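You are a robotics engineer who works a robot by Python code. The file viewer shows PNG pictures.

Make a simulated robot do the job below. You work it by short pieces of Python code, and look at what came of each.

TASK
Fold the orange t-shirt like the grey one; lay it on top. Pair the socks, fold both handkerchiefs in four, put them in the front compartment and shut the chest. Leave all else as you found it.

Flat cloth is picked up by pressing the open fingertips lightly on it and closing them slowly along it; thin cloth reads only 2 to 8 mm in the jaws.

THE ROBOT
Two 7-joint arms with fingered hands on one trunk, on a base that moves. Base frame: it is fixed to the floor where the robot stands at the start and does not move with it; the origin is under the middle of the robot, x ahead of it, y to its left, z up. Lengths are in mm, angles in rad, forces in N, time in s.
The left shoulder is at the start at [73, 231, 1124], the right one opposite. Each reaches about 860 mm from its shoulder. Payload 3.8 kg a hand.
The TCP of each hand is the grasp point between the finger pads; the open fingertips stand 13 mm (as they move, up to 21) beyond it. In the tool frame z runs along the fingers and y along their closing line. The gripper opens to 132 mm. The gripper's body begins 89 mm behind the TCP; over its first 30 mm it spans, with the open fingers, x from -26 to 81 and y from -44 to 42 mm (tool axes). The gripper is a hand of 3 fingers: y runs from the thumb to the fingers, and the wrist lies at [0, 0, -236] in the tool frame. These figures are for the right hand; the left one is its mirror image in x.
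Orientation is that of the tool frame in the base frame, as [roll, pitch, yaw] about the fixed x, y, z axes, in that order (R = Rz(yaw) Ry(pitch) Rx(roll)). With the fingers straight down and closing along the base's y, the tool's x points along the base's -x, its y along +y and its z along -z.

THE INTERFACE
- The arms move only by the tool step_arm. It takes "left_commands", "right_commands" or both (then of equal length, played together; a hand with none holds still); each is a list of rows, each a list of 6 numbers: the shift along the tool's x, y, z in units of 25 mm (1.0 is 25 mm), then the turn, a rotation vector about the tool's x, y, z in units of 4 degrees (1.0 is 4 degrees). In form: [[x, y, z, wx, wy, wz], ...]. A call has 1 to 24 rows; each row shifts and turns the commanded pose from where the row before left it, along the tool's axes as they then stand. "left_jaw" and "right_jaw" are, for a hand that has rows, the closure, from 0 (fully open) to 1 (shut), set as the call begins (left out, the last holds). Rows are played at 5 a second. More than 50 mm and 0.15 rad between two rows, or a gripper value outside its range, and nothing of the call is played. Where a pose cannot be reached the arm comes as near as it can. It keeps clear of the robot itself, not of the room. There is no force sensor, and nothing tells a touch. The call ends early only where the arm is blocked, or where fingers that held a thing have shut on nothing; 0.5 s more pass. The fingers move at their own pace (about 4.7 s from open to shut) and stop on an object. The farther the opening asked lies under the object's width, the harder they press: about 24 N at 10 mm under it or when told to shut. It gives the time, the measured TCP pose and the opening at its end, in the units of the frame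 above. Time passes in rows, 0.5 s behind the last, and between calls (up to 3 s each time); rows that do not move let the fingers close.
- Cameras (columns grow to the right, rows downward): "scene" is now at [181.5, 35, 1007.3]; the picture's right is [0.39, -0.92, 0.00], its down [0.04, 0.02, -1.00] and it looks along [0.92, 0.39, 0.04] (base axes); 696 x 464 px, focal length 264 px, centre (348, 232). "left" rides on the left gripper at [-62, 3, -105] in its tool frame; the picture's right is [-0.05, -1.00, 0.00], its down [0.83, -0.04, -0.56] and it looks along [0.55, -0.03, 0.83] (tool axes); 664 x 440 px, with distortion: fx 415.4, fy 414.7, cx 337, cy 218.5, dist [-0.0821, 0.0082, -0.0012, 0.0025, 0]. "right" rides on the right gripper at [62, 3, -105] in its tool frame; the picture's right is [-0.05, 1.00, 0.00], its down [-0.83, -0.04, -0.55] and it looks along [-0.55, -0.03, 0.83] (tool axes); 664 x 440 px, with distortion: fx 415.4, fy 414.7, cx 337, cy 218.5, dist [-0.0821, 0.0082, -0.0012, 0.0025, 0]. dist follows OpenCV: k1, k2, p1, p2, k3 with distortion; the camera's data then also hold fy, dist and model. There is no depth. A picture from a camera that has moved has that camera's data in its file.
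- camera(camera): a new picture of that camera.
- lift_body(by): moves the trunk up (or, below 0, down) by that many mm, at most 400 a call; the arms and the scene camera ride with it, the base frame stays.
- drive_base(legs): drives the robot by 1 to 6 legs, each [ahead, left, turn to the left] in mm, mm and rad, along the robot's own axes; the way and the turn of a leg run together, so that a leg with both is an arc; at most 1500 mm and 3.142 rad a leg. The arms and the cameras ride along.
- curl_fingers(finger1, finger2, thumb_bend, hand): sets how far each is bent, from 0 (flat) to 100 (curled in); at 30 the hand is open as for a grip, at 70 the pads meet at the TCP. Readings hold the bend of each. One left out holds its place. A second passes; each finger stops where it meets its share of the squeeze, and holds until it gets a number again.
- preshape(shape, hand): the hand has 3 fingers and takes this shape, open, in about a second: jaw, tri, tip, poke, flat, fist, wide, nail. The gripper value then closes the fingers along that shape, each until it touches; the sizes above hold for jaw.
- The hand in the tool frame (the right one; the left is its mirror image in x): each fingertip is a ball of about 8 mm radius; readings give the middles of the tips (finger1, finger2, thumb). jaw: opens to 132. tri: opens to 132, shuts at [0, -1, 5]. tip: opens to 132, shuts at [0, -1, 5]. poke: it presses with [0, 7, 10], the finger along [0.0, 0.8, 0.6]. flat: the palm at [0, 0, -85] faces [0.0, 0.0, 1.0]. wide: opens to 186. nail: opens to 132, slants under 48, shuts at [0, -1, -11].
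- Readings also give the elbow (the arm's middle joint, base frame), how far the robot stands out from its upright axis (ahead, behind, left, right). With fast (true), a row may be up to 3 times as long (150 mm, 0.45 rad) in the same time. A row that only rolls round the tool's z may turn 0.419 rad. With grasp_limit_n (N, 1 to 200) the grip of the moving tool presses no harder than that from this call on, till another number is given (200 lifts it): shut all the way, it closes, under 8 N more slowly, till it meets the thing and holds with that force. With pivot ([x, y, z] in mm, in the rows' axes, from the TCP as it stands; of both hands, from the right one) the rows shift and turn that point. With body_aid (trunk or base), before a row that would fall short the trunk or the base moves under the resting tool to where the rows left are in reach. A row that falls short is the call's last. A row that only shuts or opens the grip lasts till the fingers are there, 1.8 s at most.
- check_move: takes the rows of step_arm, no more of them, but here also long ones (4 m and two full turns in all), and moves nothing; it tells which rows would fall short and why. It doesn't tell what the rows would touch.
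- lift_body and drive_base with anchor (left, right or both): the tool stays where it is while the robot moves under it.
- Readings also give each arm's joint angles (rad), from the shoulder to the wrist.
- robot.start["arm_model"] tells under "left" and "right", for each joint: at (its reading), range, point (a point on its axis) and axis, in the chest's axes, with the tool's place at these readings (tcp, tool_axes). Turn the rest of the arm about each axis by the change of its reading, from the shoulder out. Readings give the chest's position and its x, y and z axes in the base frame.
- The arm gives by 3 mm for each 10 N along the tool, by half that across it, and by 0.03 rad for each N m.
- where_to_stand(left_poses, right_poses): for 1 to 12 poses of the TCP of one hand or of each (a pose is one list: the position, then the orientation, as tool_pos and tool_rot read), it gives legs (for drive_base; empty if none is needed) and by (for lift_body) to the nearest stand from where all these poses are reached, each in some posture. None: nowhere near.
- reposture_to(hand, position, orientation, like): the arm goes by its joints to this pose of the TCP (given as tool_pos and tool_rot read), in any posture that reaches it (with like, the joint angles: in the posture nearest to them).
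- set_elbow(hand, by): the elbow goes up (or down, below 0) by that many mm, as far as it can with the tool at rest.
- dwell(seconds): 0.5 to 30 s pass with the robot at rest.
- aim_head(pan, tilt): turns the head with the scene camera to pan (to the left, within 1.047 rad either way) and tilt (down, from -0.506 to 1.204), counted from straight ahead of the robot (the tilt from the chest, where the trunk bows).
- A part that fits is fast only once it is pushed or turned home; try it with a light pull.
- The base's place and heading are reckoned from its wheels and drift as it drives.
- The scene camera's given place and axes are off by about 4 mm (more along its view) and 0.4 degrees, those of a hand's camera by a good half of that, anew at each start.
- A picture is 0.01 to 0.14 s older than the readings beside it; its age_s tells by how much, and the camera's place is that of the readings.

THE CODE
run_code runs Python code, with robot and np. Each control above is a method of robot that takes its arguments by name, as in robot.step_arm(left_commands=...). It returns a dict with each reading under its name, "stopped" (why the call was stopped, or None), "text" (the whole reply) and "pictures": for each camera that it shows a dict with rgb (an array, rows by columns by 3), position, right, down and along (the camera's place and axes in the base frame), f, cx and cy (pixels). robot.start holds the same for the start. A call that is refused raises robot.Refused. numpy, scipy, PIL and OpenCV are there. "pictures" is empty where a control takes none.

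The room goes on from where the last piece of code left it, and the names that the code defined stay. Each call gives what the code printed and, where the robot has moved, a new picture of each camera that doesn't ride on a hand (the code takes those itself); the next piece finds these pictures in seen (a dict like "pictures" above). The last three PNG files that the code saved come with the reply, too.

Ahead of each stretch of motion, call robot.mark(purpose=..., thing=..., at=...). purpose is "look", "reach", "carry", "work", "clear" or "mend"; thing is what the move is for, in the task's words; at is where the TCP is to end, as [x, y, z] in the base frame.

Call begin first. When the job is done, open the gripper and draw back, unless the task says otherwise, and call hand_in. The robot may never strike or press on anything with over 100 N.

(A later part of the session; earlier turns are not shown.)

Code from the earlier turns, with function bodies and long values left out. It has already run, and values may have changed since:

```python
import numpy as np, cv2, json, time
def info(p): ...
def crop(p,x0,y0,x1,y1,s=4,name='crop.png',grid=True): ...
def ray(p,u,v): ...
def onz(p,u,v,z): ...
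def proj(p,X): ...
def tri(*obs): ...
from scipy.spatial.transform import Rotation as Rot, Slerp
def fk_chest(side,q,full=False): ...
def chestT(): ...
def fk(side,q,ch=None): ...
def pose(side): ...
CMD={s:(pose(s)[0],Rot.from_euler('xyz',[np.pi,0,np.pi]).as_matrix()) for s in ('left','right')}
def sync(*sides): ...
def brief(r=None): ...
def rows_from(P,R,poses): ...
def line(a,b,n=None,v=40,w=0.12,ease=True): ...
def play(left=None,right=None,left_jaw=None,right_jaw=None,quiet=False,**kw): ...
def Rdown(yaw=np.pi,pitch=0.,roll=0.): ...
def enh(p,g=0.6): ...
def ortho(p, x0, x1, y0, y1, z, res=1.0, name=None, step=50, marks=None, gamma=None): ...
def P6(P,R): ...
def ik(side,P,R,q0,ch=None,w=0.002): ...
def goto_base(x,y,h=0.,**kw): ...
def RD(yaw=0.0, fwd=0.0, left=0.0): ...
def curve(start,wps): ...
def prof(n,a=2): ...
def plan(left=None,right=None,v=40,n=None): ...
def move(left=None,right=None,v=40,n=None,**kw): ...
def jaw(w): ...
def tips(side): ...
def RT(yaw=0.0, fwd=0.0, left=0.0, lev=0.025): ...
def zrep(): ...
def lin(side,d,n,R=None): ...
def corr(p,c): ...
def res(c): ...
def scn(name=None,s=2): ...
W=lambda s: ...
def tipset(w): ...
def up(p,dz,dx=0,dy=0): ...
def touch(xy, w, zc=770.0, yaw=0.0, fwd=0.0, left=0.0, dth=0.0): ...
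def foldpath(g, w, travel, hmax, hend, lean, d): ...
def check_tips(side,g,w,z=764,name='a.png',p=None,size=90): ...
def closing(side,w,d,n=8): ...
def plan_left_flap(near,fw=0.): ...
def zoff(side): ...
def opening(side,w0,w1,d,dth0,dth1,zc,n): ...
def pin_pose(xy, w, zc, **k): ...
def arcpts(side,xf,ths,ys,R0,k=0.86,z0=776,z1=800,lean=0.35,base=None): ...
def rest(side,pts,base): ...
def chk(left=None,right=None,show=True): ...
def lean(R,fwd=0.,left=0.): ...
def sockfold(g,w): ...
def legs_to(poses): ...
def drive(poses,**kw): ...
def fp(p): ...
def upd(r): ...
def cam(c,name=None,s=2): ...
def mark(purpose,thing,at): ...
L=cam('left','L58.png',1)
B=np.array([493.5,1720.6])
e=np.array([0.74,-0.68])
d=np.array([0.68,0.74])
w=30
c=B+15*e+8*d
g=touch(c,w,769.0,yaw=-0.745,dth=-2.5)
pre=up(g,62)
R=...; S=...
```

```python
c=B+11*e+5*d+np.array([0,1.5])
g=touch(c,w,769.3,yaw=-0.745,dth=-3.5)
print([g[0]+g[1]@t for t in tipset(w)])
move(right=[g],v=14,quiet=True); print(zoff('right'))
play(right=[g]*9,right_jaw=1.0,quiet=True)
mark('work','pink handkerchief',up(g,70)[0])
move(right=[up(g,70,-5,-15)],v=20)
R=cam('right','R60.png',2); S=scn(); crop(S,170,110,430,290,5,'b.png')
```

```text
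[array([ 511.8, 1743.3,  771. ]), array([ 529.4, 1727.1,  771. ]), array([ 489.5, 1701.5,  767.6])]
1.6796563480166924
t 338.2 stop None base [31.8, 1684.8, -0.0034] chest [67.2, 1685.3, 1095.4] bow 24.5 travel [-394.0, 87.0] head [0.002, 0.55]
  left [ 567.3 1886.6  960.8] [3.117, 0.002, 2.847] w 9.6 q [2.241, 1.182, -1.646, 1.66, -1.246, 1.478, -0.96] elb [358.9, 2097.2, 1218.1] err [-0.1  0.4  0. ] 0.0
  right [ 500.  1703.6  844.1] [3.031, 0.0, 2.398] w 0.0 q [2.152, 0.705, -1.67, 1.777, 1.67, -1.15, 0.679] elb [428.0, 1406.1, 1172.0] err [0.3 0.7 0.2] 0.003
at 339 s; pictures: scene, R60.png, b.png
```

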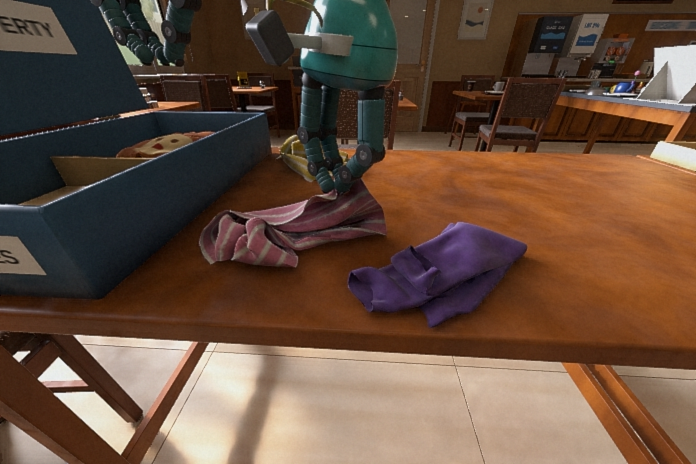

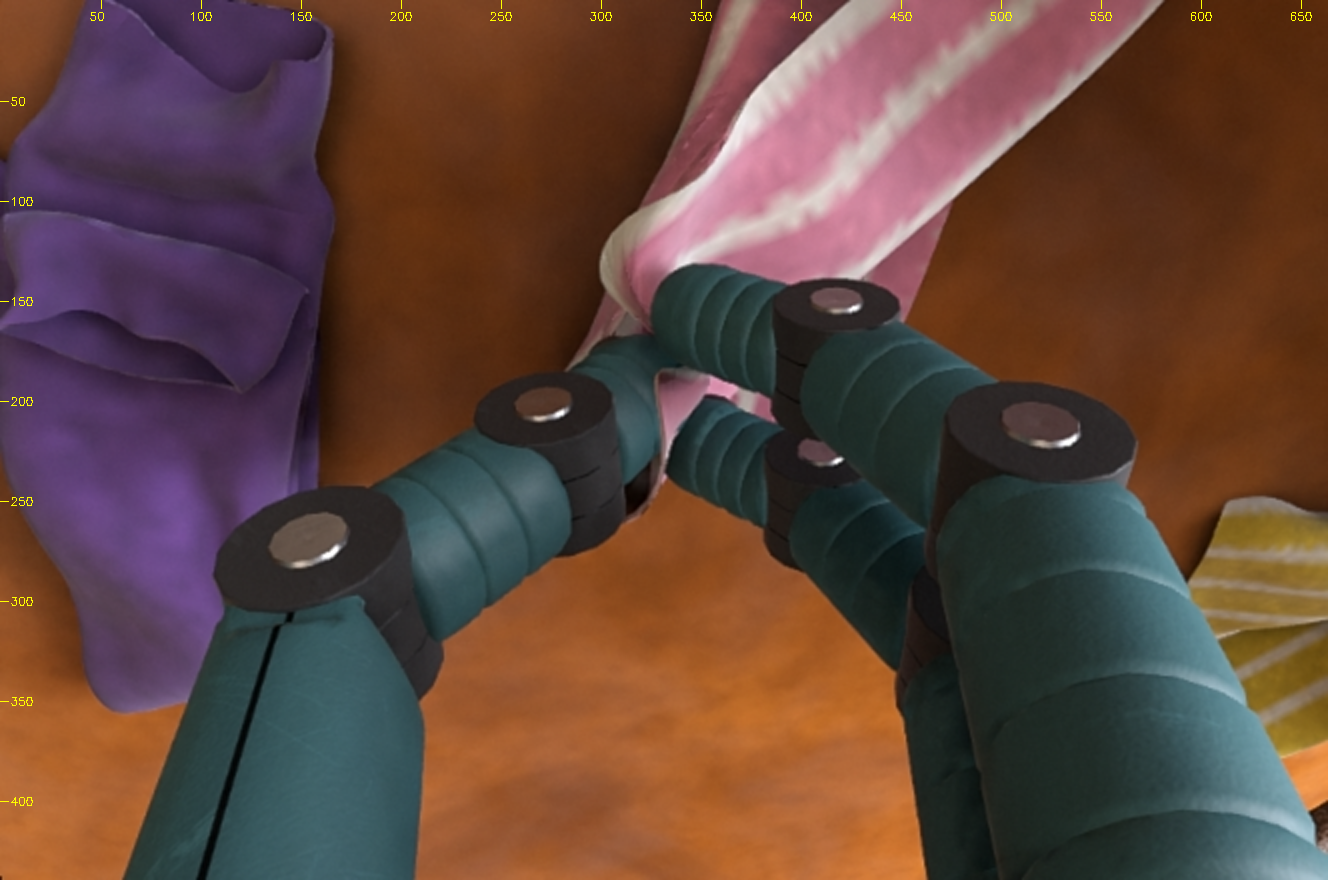

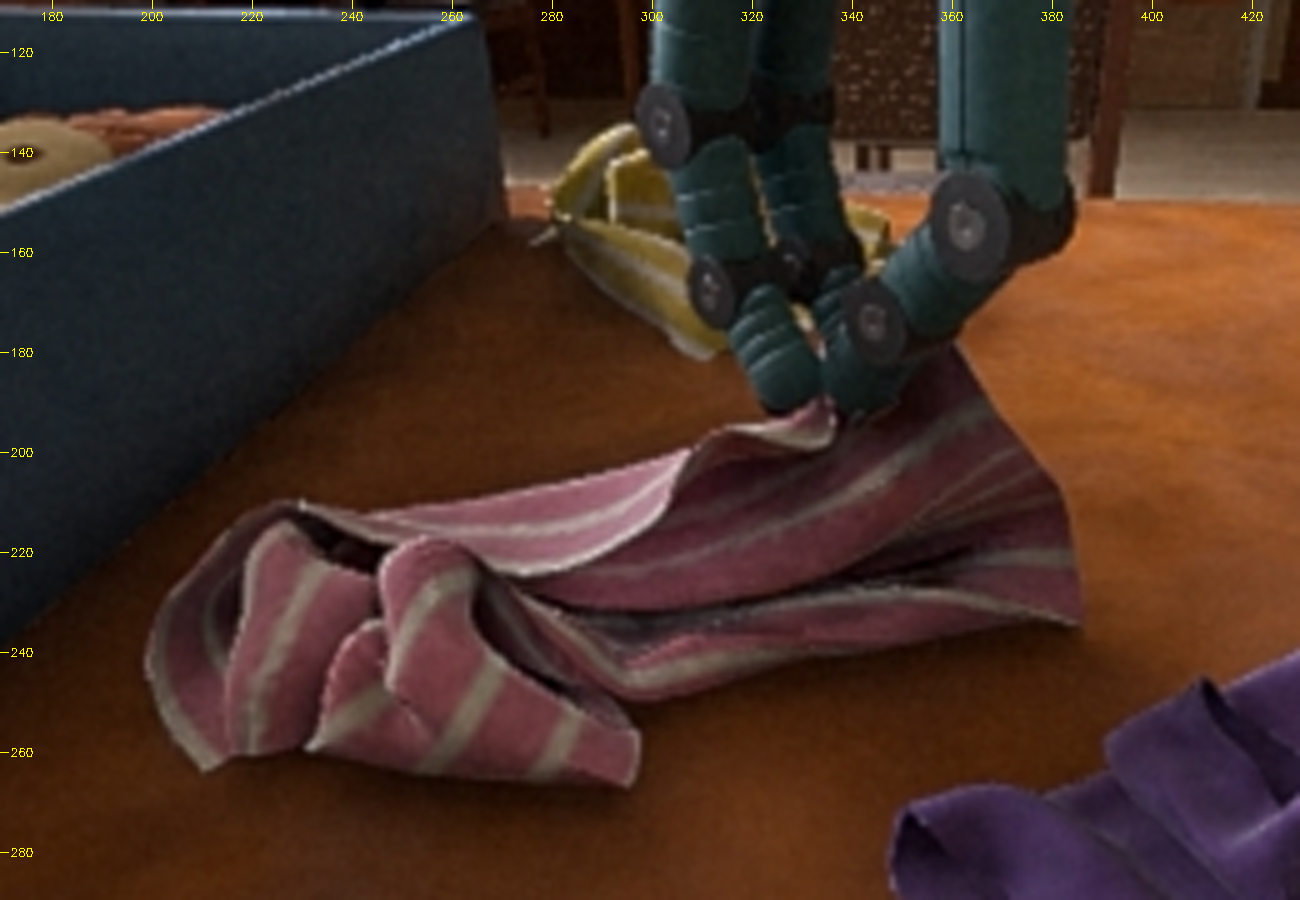

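```python
am=robot.start['arm_model']
print([j['range'] for j in am['right']['joints']] if 'joints' in am['right'] else am['right'].keys())
Y=np.pi/2
wp=[(np.array([520,1690,960.]),RT(0.0,0.1)),(np.array([550,1650,1090.]),RT(0.9,0.3)),(np.array([570,1600,1170.]),RT(Y,0.5))]
print(chk(right=wp))
wp2=[(np.array([520,1690,960.]),RT(0.0,0.0,0.1)),(np.array([540,1670,1090.]),RT(0.9,0.1,0.3)),(np.array([550,1650,1170.]),RT(Y,0.0,0.6))]
print(chk(right=wp2))
```

```text
dict_keys(['at', 'range', 'point', 'axis', 'slides', 'tcp', 'tool_axes'])
every row is in reach
True
every row is in reach
True
at 339 s; pictures: scene
```

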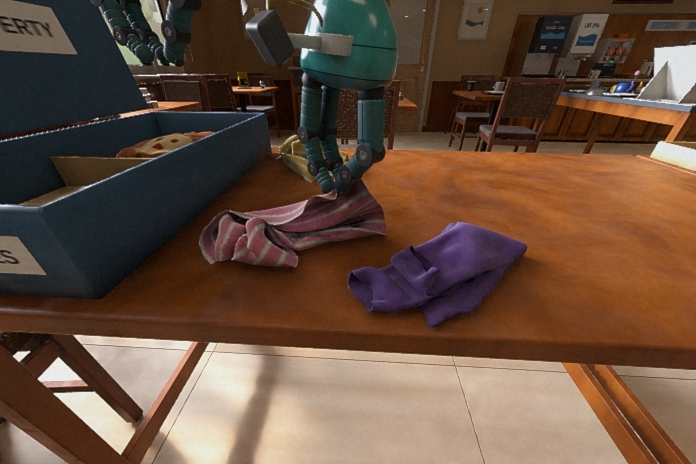

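```python
wp=[(np.array([520,1700,960.]),RT(0.0,0.05)),(np.array([545,1670,1090.]),RT(0.9,0.15,0.1)),(np.array([560,1620,1170.]),RT(Y,0.2,0.2))]
if chk(right=wp):
    mark('work','pink handkerchief',wp[-1][0])
    move(right=wp,v=35)
    upd(robot.aim_head(pan=0.0,tilt=0.0))
    S=scn('S61.png'); L=cam('left','L61.png',1); R=cam('right','R61.png',1)
```

```text
every row is in reach
t 344.0 stop None base [31.8, 1684.8, -0.0034] chest [67.1, 1685.4, 1094.8] bow 24.6 travel [-394.0, 87.0] head [0.002, 0.55]
  left [ 567.3 1886.7  960.7] [3.117, 0.002, 2.847] w 9.6 q [2.244, 1.182, -1.646, 1.66, -1.246, 1.48, -0.96] elb [360.1, 2097.0, 1218.0] err [-0.1  0.5 -0.1] 0.0
  right [ 560.2 1620.8 1170.5] [-2.962, 0.193, -1.548] w 0.0 q [2.386, 0.951, -1.169, 1.4, 1.922, -1.747, -2.051] elb [378.9, 1348.0, 1263.0] err [0.2 0.8 0.5] 0.006
at 346 s; pictures: scene, S61.png, L61.png, R61.png
```

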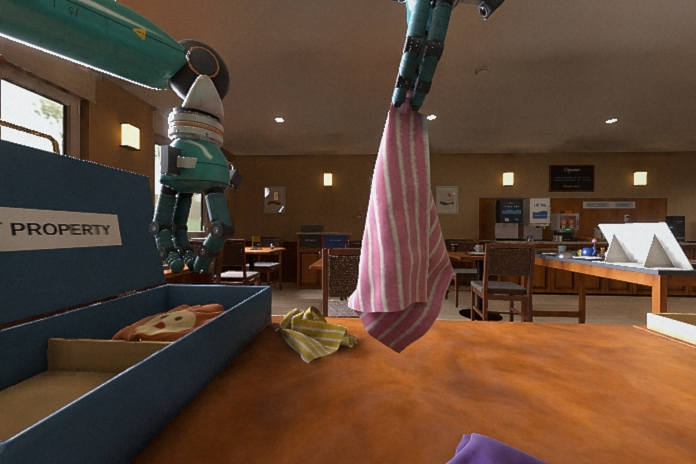

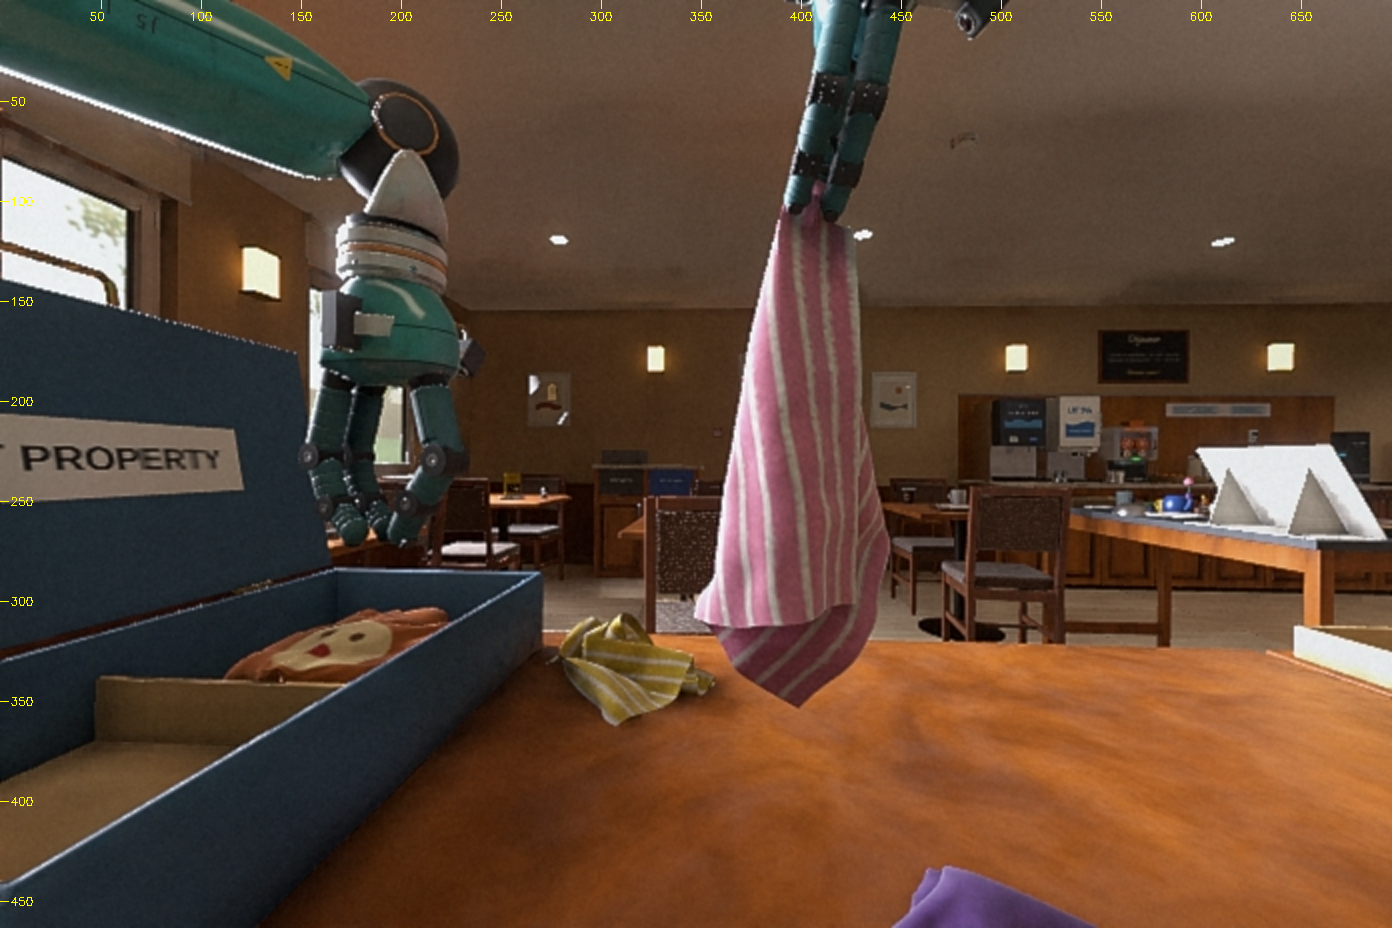

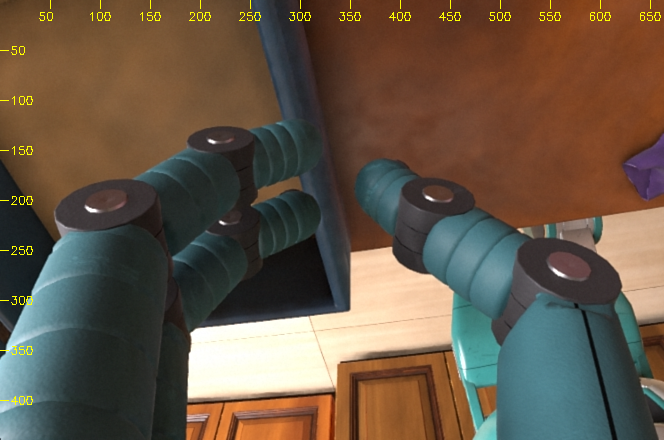

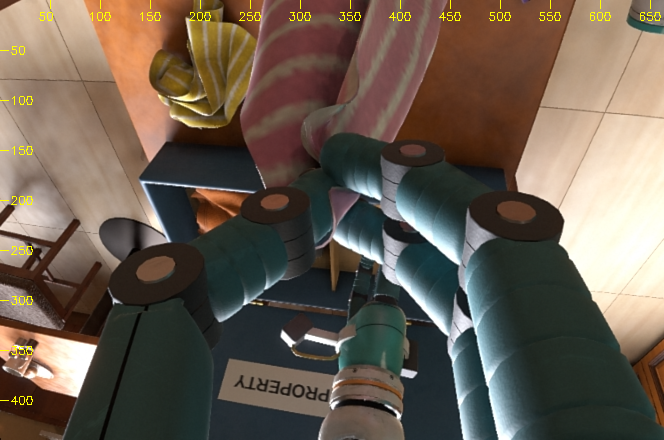

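```python
S2=dict(S); S2['rgb']=enh(S,0.75)
crop(S2,320,80,480,365,4,'a.png'); crop(S2,335,240,460,360,9,'b.png'); R2=dict(R); R2['rgb']=enh(R,0.7); crop(R2,200,0,480,270,4,'c.png')
def onx(p,u,v,x):
    r=ray(p,u,v); r=r[1] if isinstance(r,tuple) else r
    return p['position']+r*(x-p['position'][0])/r[0]
for uv in [(425,302),(347,308),(399,353),(444,275),(428,115)]: print(uv,onx(S,*uv,560))
print(S['position'],am['right']['range'],am['left']['range'])
```

```text
(425, 302) [ 560.  1592.5  916. ]
(347, 308) [ 560.  1688.6  907.1]
(399, 353) [ 560.  1623.7  852.5]
(444, 275) [ 560.  1569.6  949.6]
(428, 115) [ 560.  1591.8 1146.5]
[ 234.1 1685.4 1001.6] [[-1.15192, 2.96706], [-0.40143, 2.56563], [-2.56563, 2.56563], [0.03491, 2.51327], [-2.86234, 2.86234], [-2.00713, 2.00713], [-3.00197, 3.00197]] [[-1.15192, 2.96706], [-0.40143, 2.56563], [-2.56563, 2.56563], [0.03491, 2.51327], [-2.86234, 2.86234], [-2.00713, 2.00713], [-3.00197, 3.00197]]
at 346 s; pictures: a.png, b.png, c.png
```

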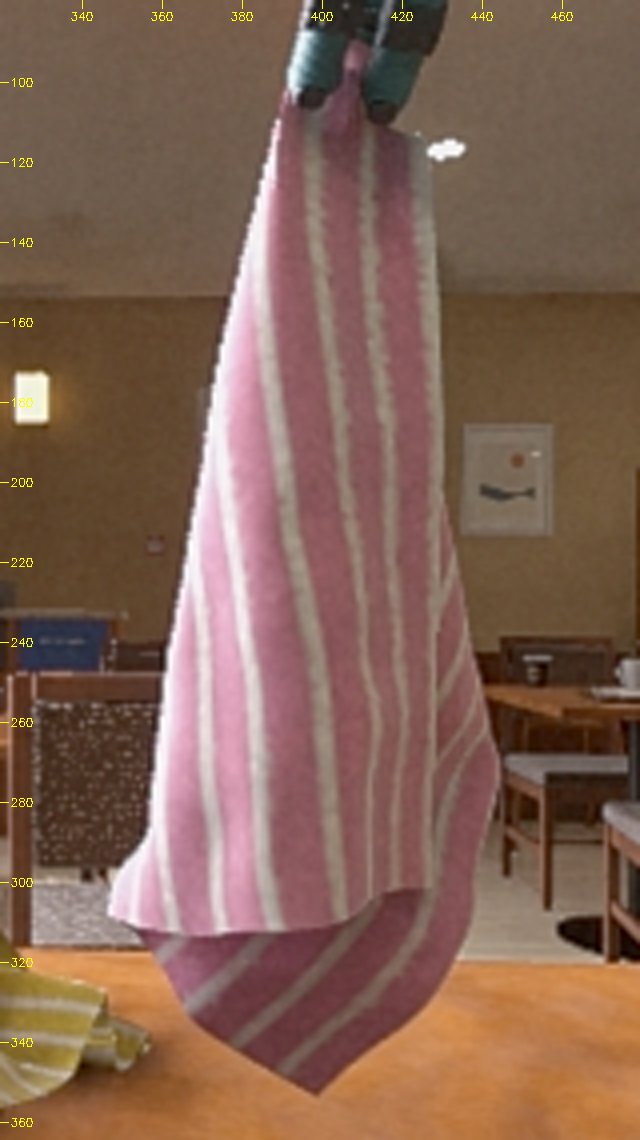

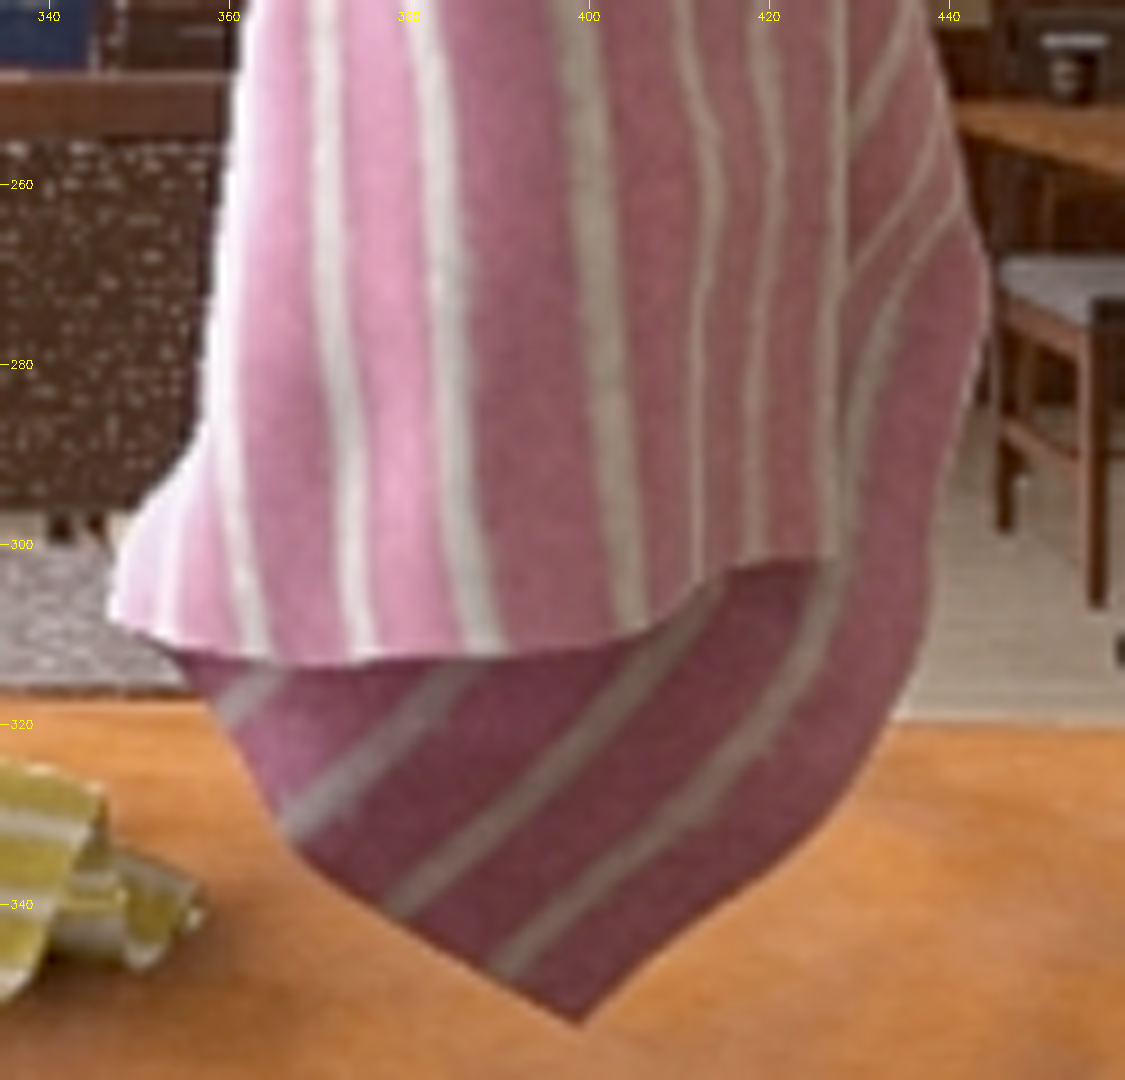

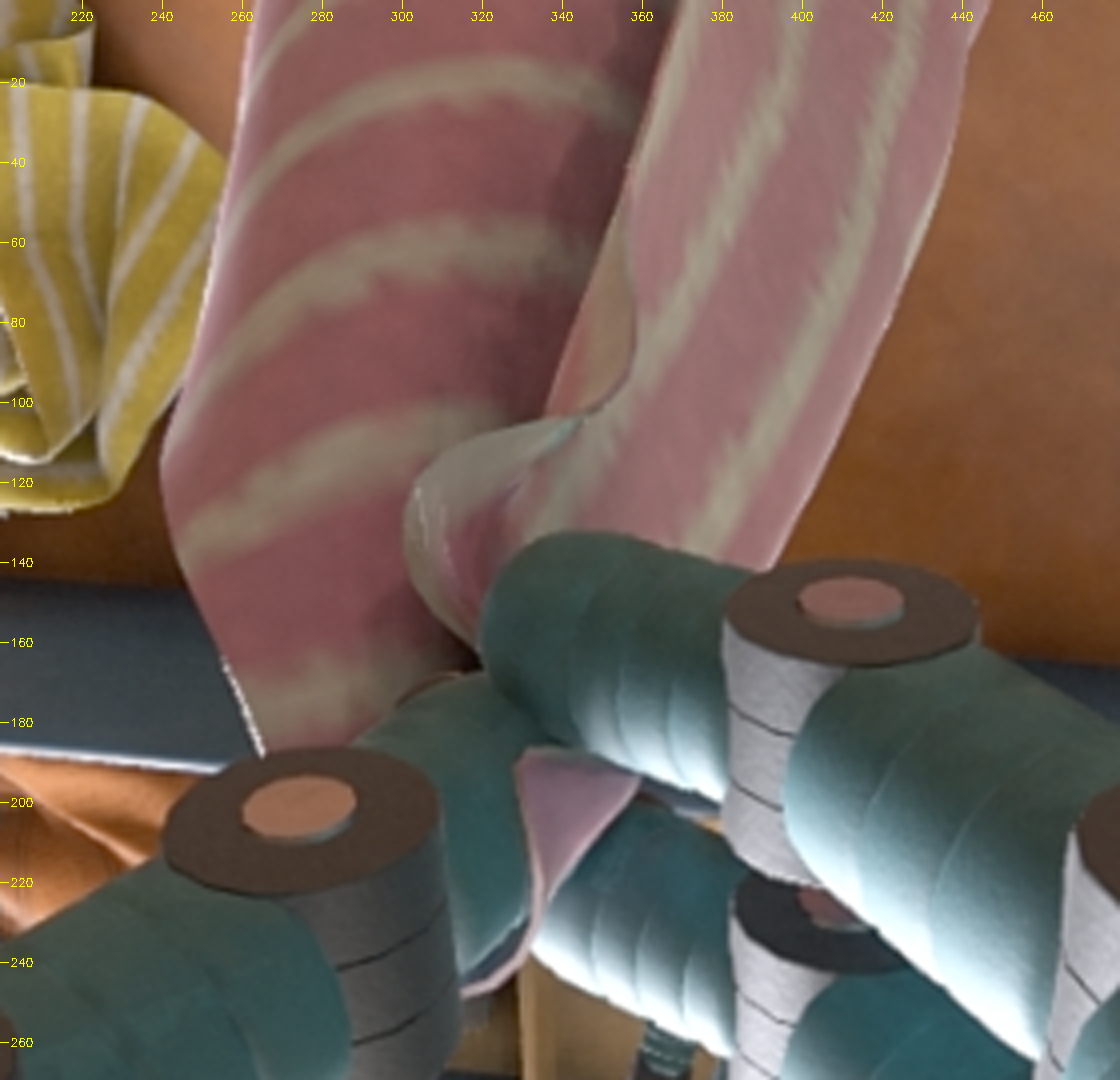

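```python
mark('carry','pink handkerchief',[590,1260,1170])
goto_base(60,1325,0.)
# left hand: fingers toward the hanging cloth, closing along x
def RL(tilt,yaw=0.):
    # left hand, thumb far; tilt: from straight down toward -y; yaw about z
    return Rot.from_euler('z',yaw).as_matrix()@RT(Y,0,-tilt)
P=CMD['right'][0]
for t in (0.9,1.2,1.5):
    for yw in (0,0.4,-0.4):
        print(t,yw,chk(left=[(np.array([P[0]+30,P[1]+200,950.]),RL(t,yw)),(np.array([P[0]+50,P[1]+30,930.]),RL(t,yw))],show=False))
S=scn('S62.png')
```

```text
t 350.2 stop None base [60.4, 1314.9, 0.0026] chest [97.9, 1315.5, 1094.6] bow 24.6 travel [-394.0, 87.0] head [0.0, 0.002]
  left [ 597.2 1518.6  960.7] [3.115, 0.0, 2.85] w 9.6 q [2.244, 1.182, -1.646, 1.66, -1.246, 1.48, -0.96] elb [389.1, 1729.0, 1217.9] err [0. 0. 0.] 0.0
  right [ 591.3 1252.7 1170. ] [-2.965, 0.199, -1.548] w 0.0 q [2.384, 0.953, -1.168, 1.4, 1.923, -1.745, -2.047] elb [409.8, 980.0, 1262.9] err [0. 0. 0.] 0.0
0.9 0 True
0.9 0.4 True
0.9 -0.4 True
1.2 0 True
1.2 0.4 True
1.2 -0.4 True
1.5 0 True
1.5 0.4 True
1.5 -0.4 True
at 351 s; pictures: scene, S62.png
```

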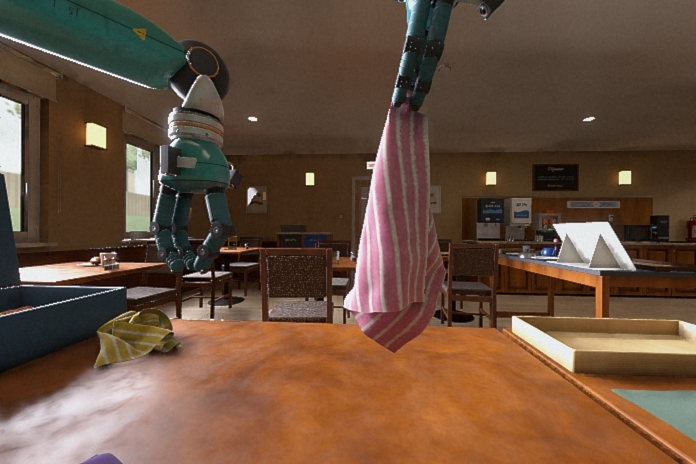

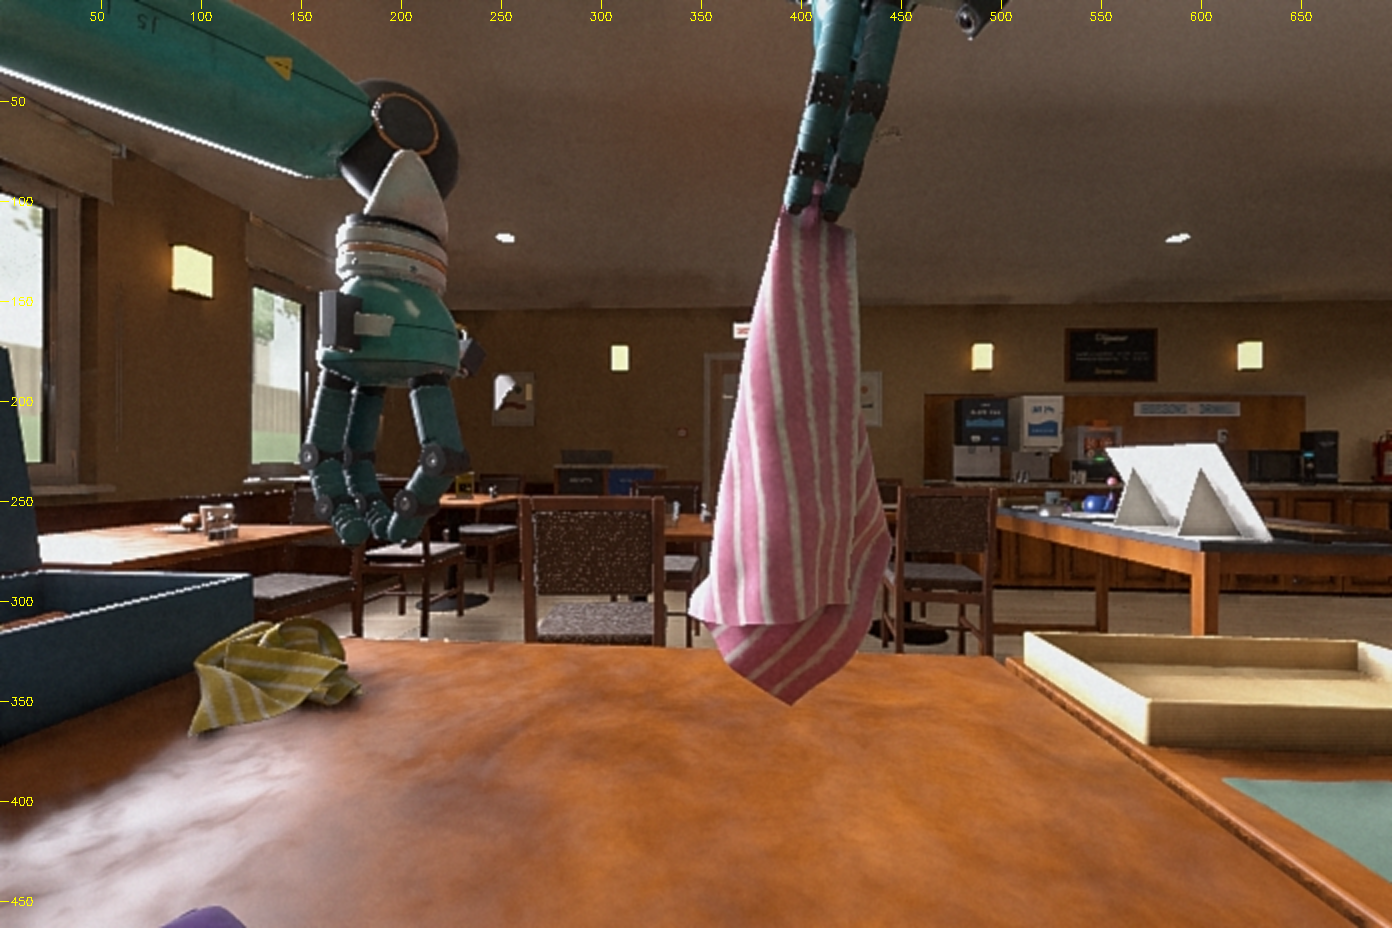

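```python
wp=[(np.array([625,1430,945.]),RL(1.15))]
if chk(left=wp):
    mark('reach','pink handkerchief',[640,1290,930])
    move(left=wp,left_jaw=jaw(50))
    S=scn('S63.png'); L=cam('left','L63.png',2)
```

```text
every row is in reach
t 358.0 stop None base [60.3, 1315.1, 0.0026] chest [98.1, 1316.3, 1093.2] bow 24.7 travel [-394.0, 87.0] head [0.002, 0.002]
  left [ 624.5 1430.7  944.6] [3.121, -1.154, -1.576] w 49.3 q [1.778, 1.269, -1.511, 1.47, -0.195, 0.967, -0.051] elb [373.9, 1778.0, 1119.0] err [-0.5  0.7 -0.4] 0.004
  right [ 590.8 1253.7 1170.1] [-2.963, 0.197, -1.548] w 0.0 q [2.389, 0.951, -1.168, 1.398, 1.923, -1.749, -2.047] elb [411.0, 980.1, 1261.9] err [-0.5  1.   0.1] 0.003
at 358 s; pictures: scene, S63.png, L63.png
```

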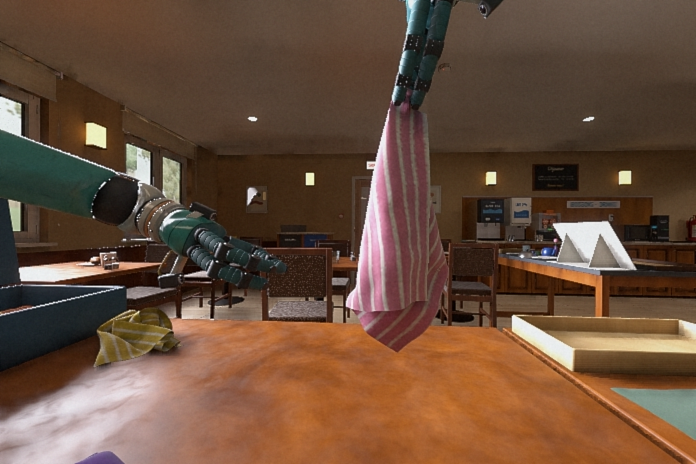

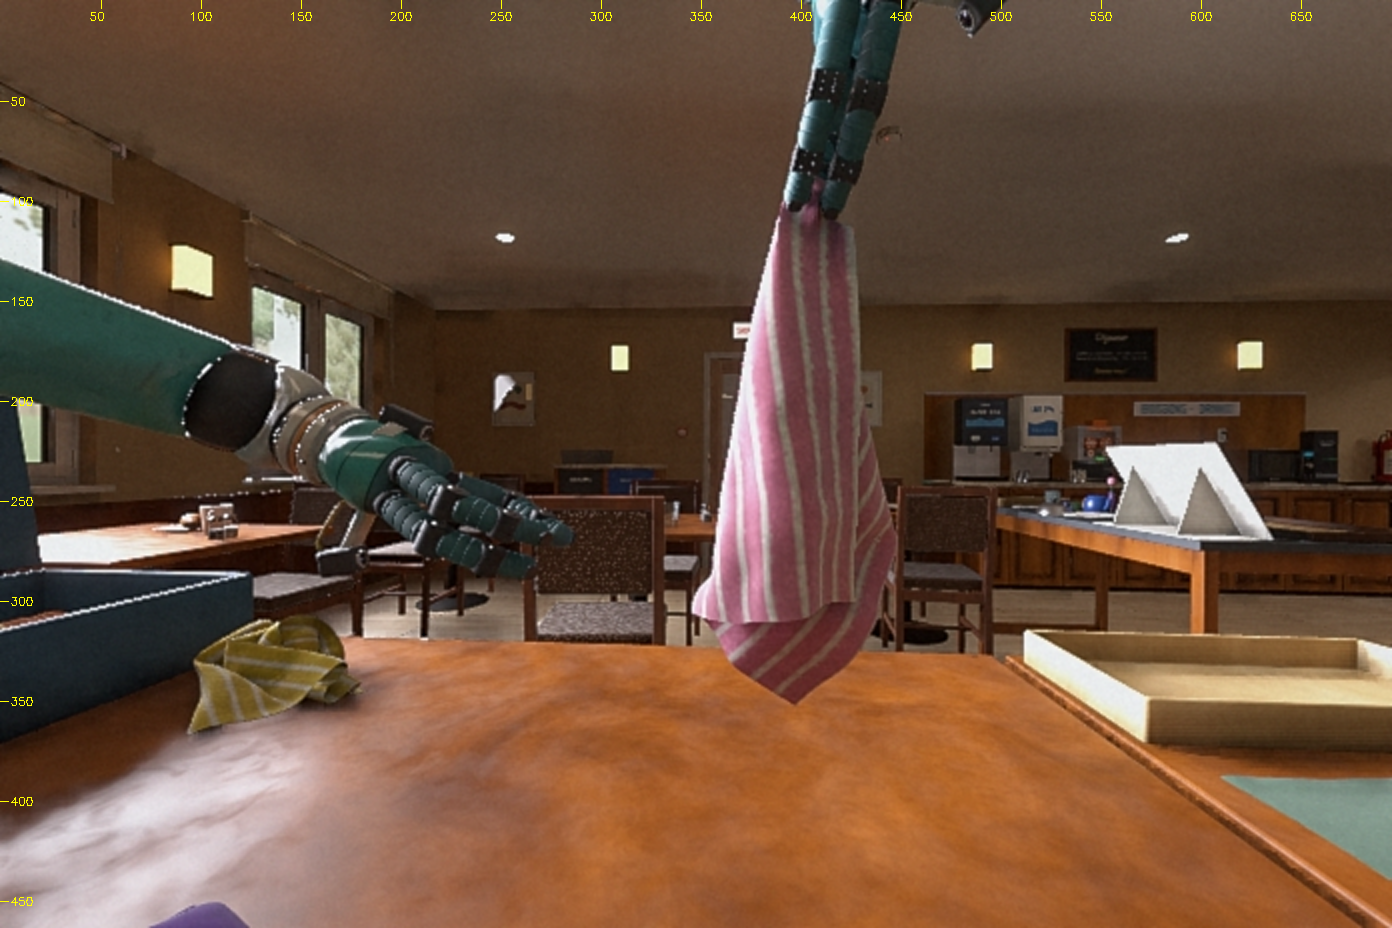

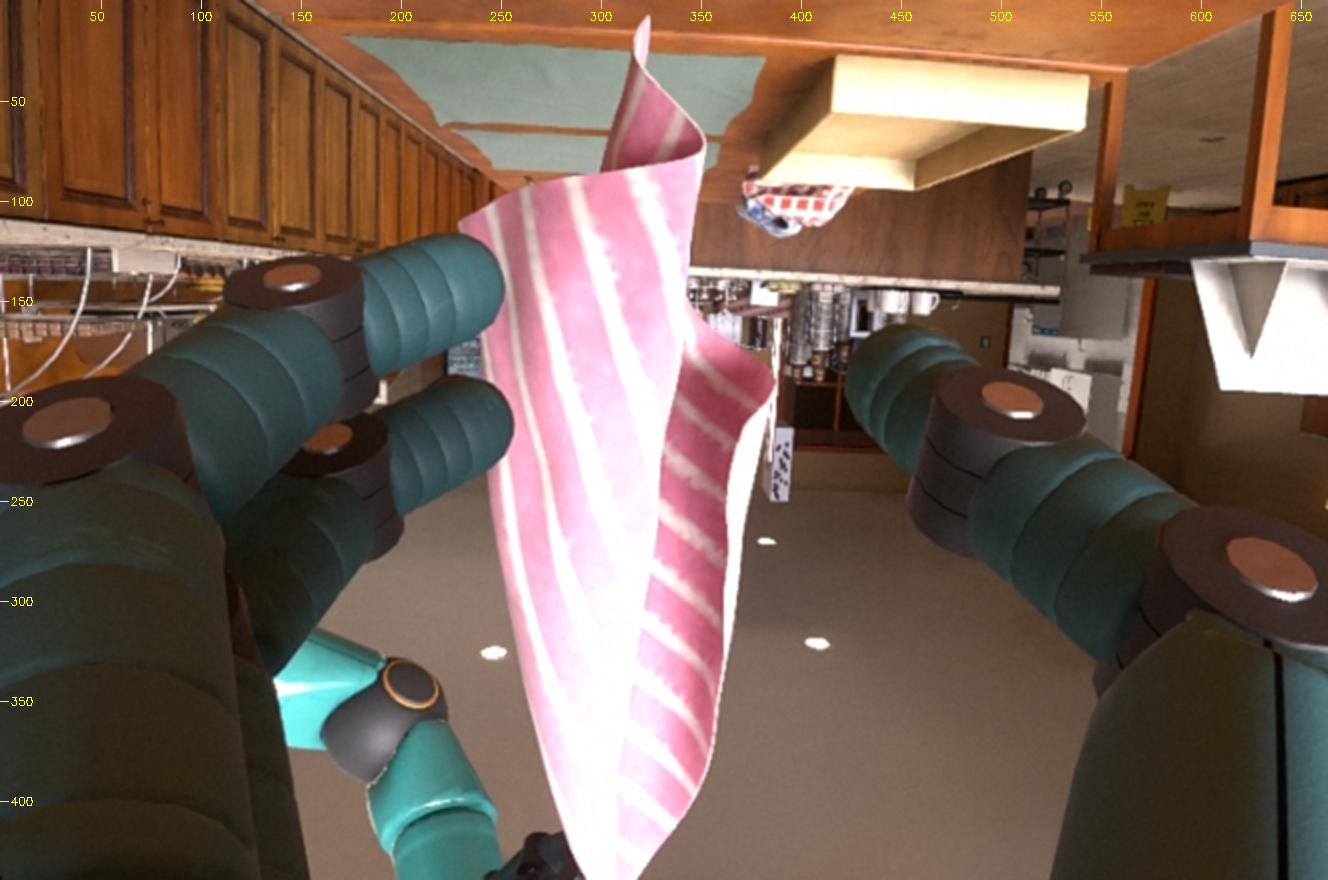

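```python
L2=dict(L); L2['rgb']=enh(L,1.8)
crop(L2,290,120,430,300,6,'a.png'); crop(L2,270,260,410,440,6,'b.png')
def ony(p,u,v,y):
    r=ray(p,u,v); r=r[1] if isinstance(r,tuple) else r
    return p['position']+r*(y-p['position'][1])/r[1]
print('D',tri((S,397,351),(L,323,7)))
print('leftfold',tri((S,346,304),(L,350,74)))
print('A?',tri((S,427,301),(L,229,110)))
for y in (1200,1220,1240,1260,1280,1300): print(y,ony(L,385,190,y),ony(L,368,225,y),ony(L,355,380,y),ony(L,348,153,y))
R=cam('right'); R2=dict(R); R2['rgb']=enh(R,0.7); crop(R2,150,0,480,270,3,'c.png'); print(L['position'],R['position'])
```

```text
D (array([ 609.3, 1256.4,  840.5]), [4.1, 4.1])
leftfold (array([ 628.8, 1323.9,  895.5]), [4.2, 4.2])
A? (array([ 543.2, 1237. ,  917.1]), [10.5, 10.5])
1200 [ 665.2 1200.   963.8] [ 652.9 1200.   994.9] [ 651.2 1200.  1143. ] [ 632.  1200.   934.5]
1220 [ 662.9 1220.   961.9] [ 651.3 1220.   991.2] [ 649.7 1220.  1130.9] [ 631.5 1220.   934.2]
1240 [ 660.6 1240.   960. ] [ 649.6 1240.   987.5] [ 648.1 1240.  1118.8] [ 631.1 1240.   934. ]
1260 [ 658.2 1260.   958.1] [ 648.  1260.   983.8] [ 646.6 1260.  1106.7] [ 630.6 1260.   933.7]
1280 [ 655.9 1280.   956.2] [ 646.3 1280.   980.2] [ 645.  1280.  1094.6] [ 630.2 1280.   933.5]
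1300 [ 653.5 1300.   954.3] [ 644.7 1300.   976.5] [ 643.5 1300.  1082.5] [ 629.7 1300.   933.3]
[ 624.  1551.9  930.2] [ 571.1 1171.4 1258.7]
at 358 s; pictures: a.png, b.png, c.png
```

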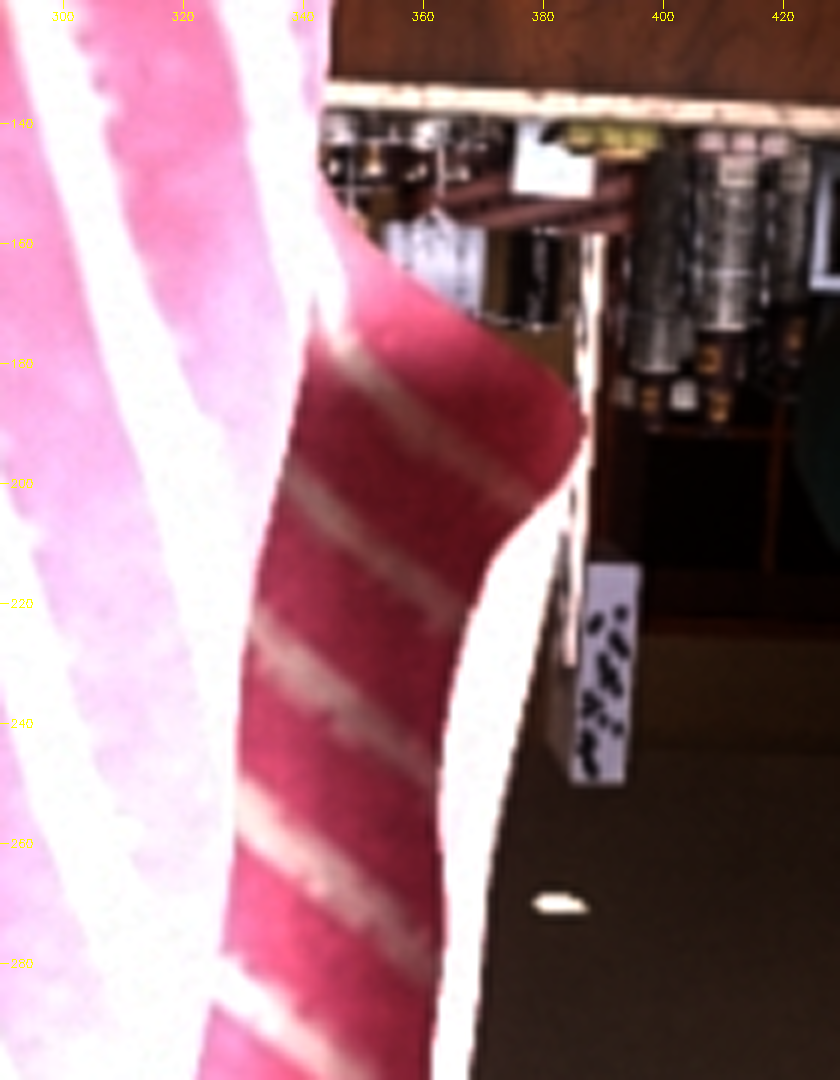

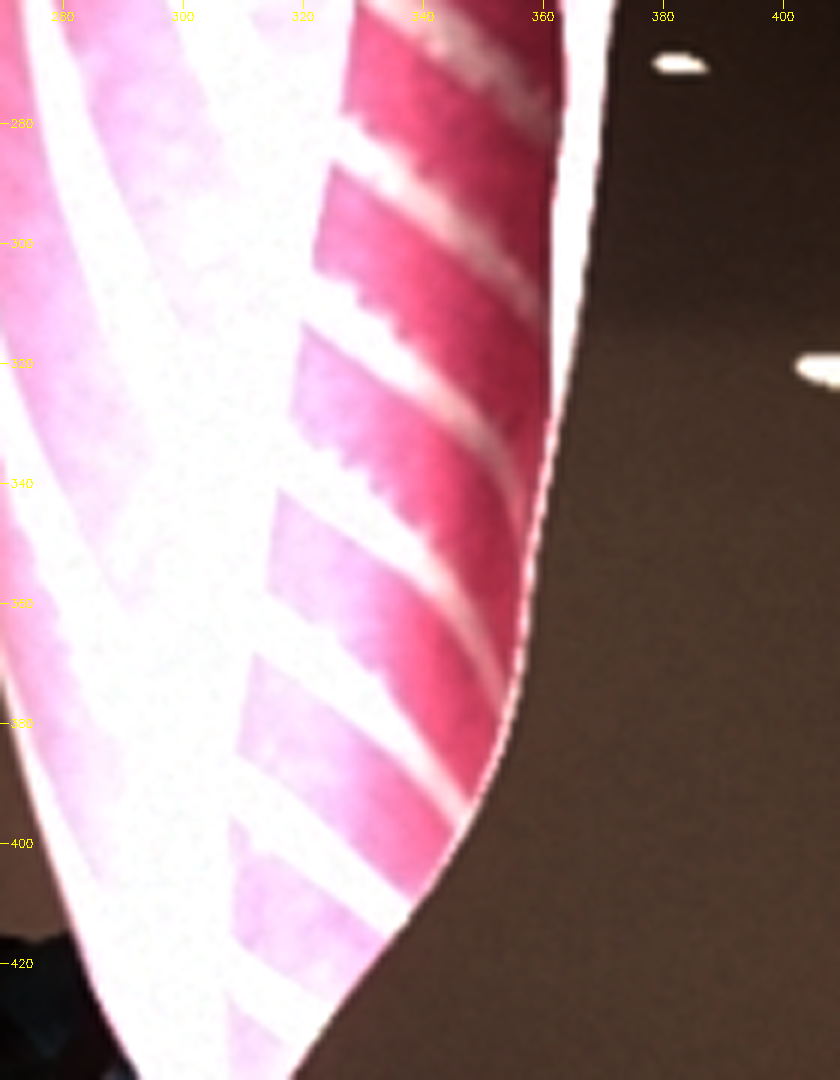

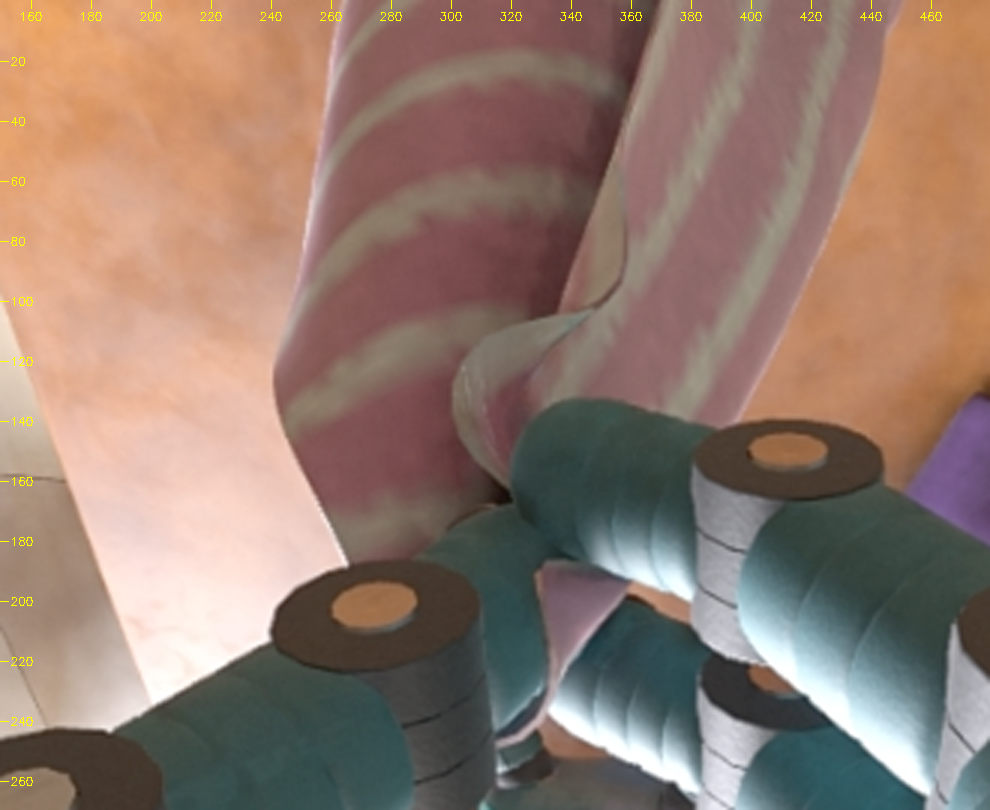

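```python
L63=L
Rl=RL(1.3,-0.35)
tg=np.array([651,1253,978.])
pre=(tg-Rl[:,2]*85,Rl)
if chk(left=[pre,(tg,Rl)]):
    mark('reach','pink handkerchief',tg)
    move(left=[pre],left_jaw=jaw(42),v=30)
    S=scn('S64.png'); L=cam('left','L64.png',2)
```

```text
every row is in reach
t 360.1 stop None base [60.3, 1315.1, 0.0026] chest [97.7, 1316.3, 1094.8] bow 24.5 travel [-394.0, 87.0] head [0.002, 0.002]
  left [ 680.9 1330.3 1000.5] [3.133, -1.304, -1.932] w 40.6 q [1.909, 0.529, -1.45, 0.297, -0.138, 1.744, -0.138] elb [465.9, 1563.1, 1083.9] err [-0.2  1.1 -0.2] 0.008
  right [ 590.8 1254.  1170. ] [-2.963, 0.197, -1.548] w 0.0 q [2.384, 0.953, -1.169, 1.4, 1.923, -1.745, -2.047] elb [410.0, 980.0, 1263.1] err [-0.5  1.3  0. ] 0.003
at 361 s; pictures: scene, S64.png, L64.png
```

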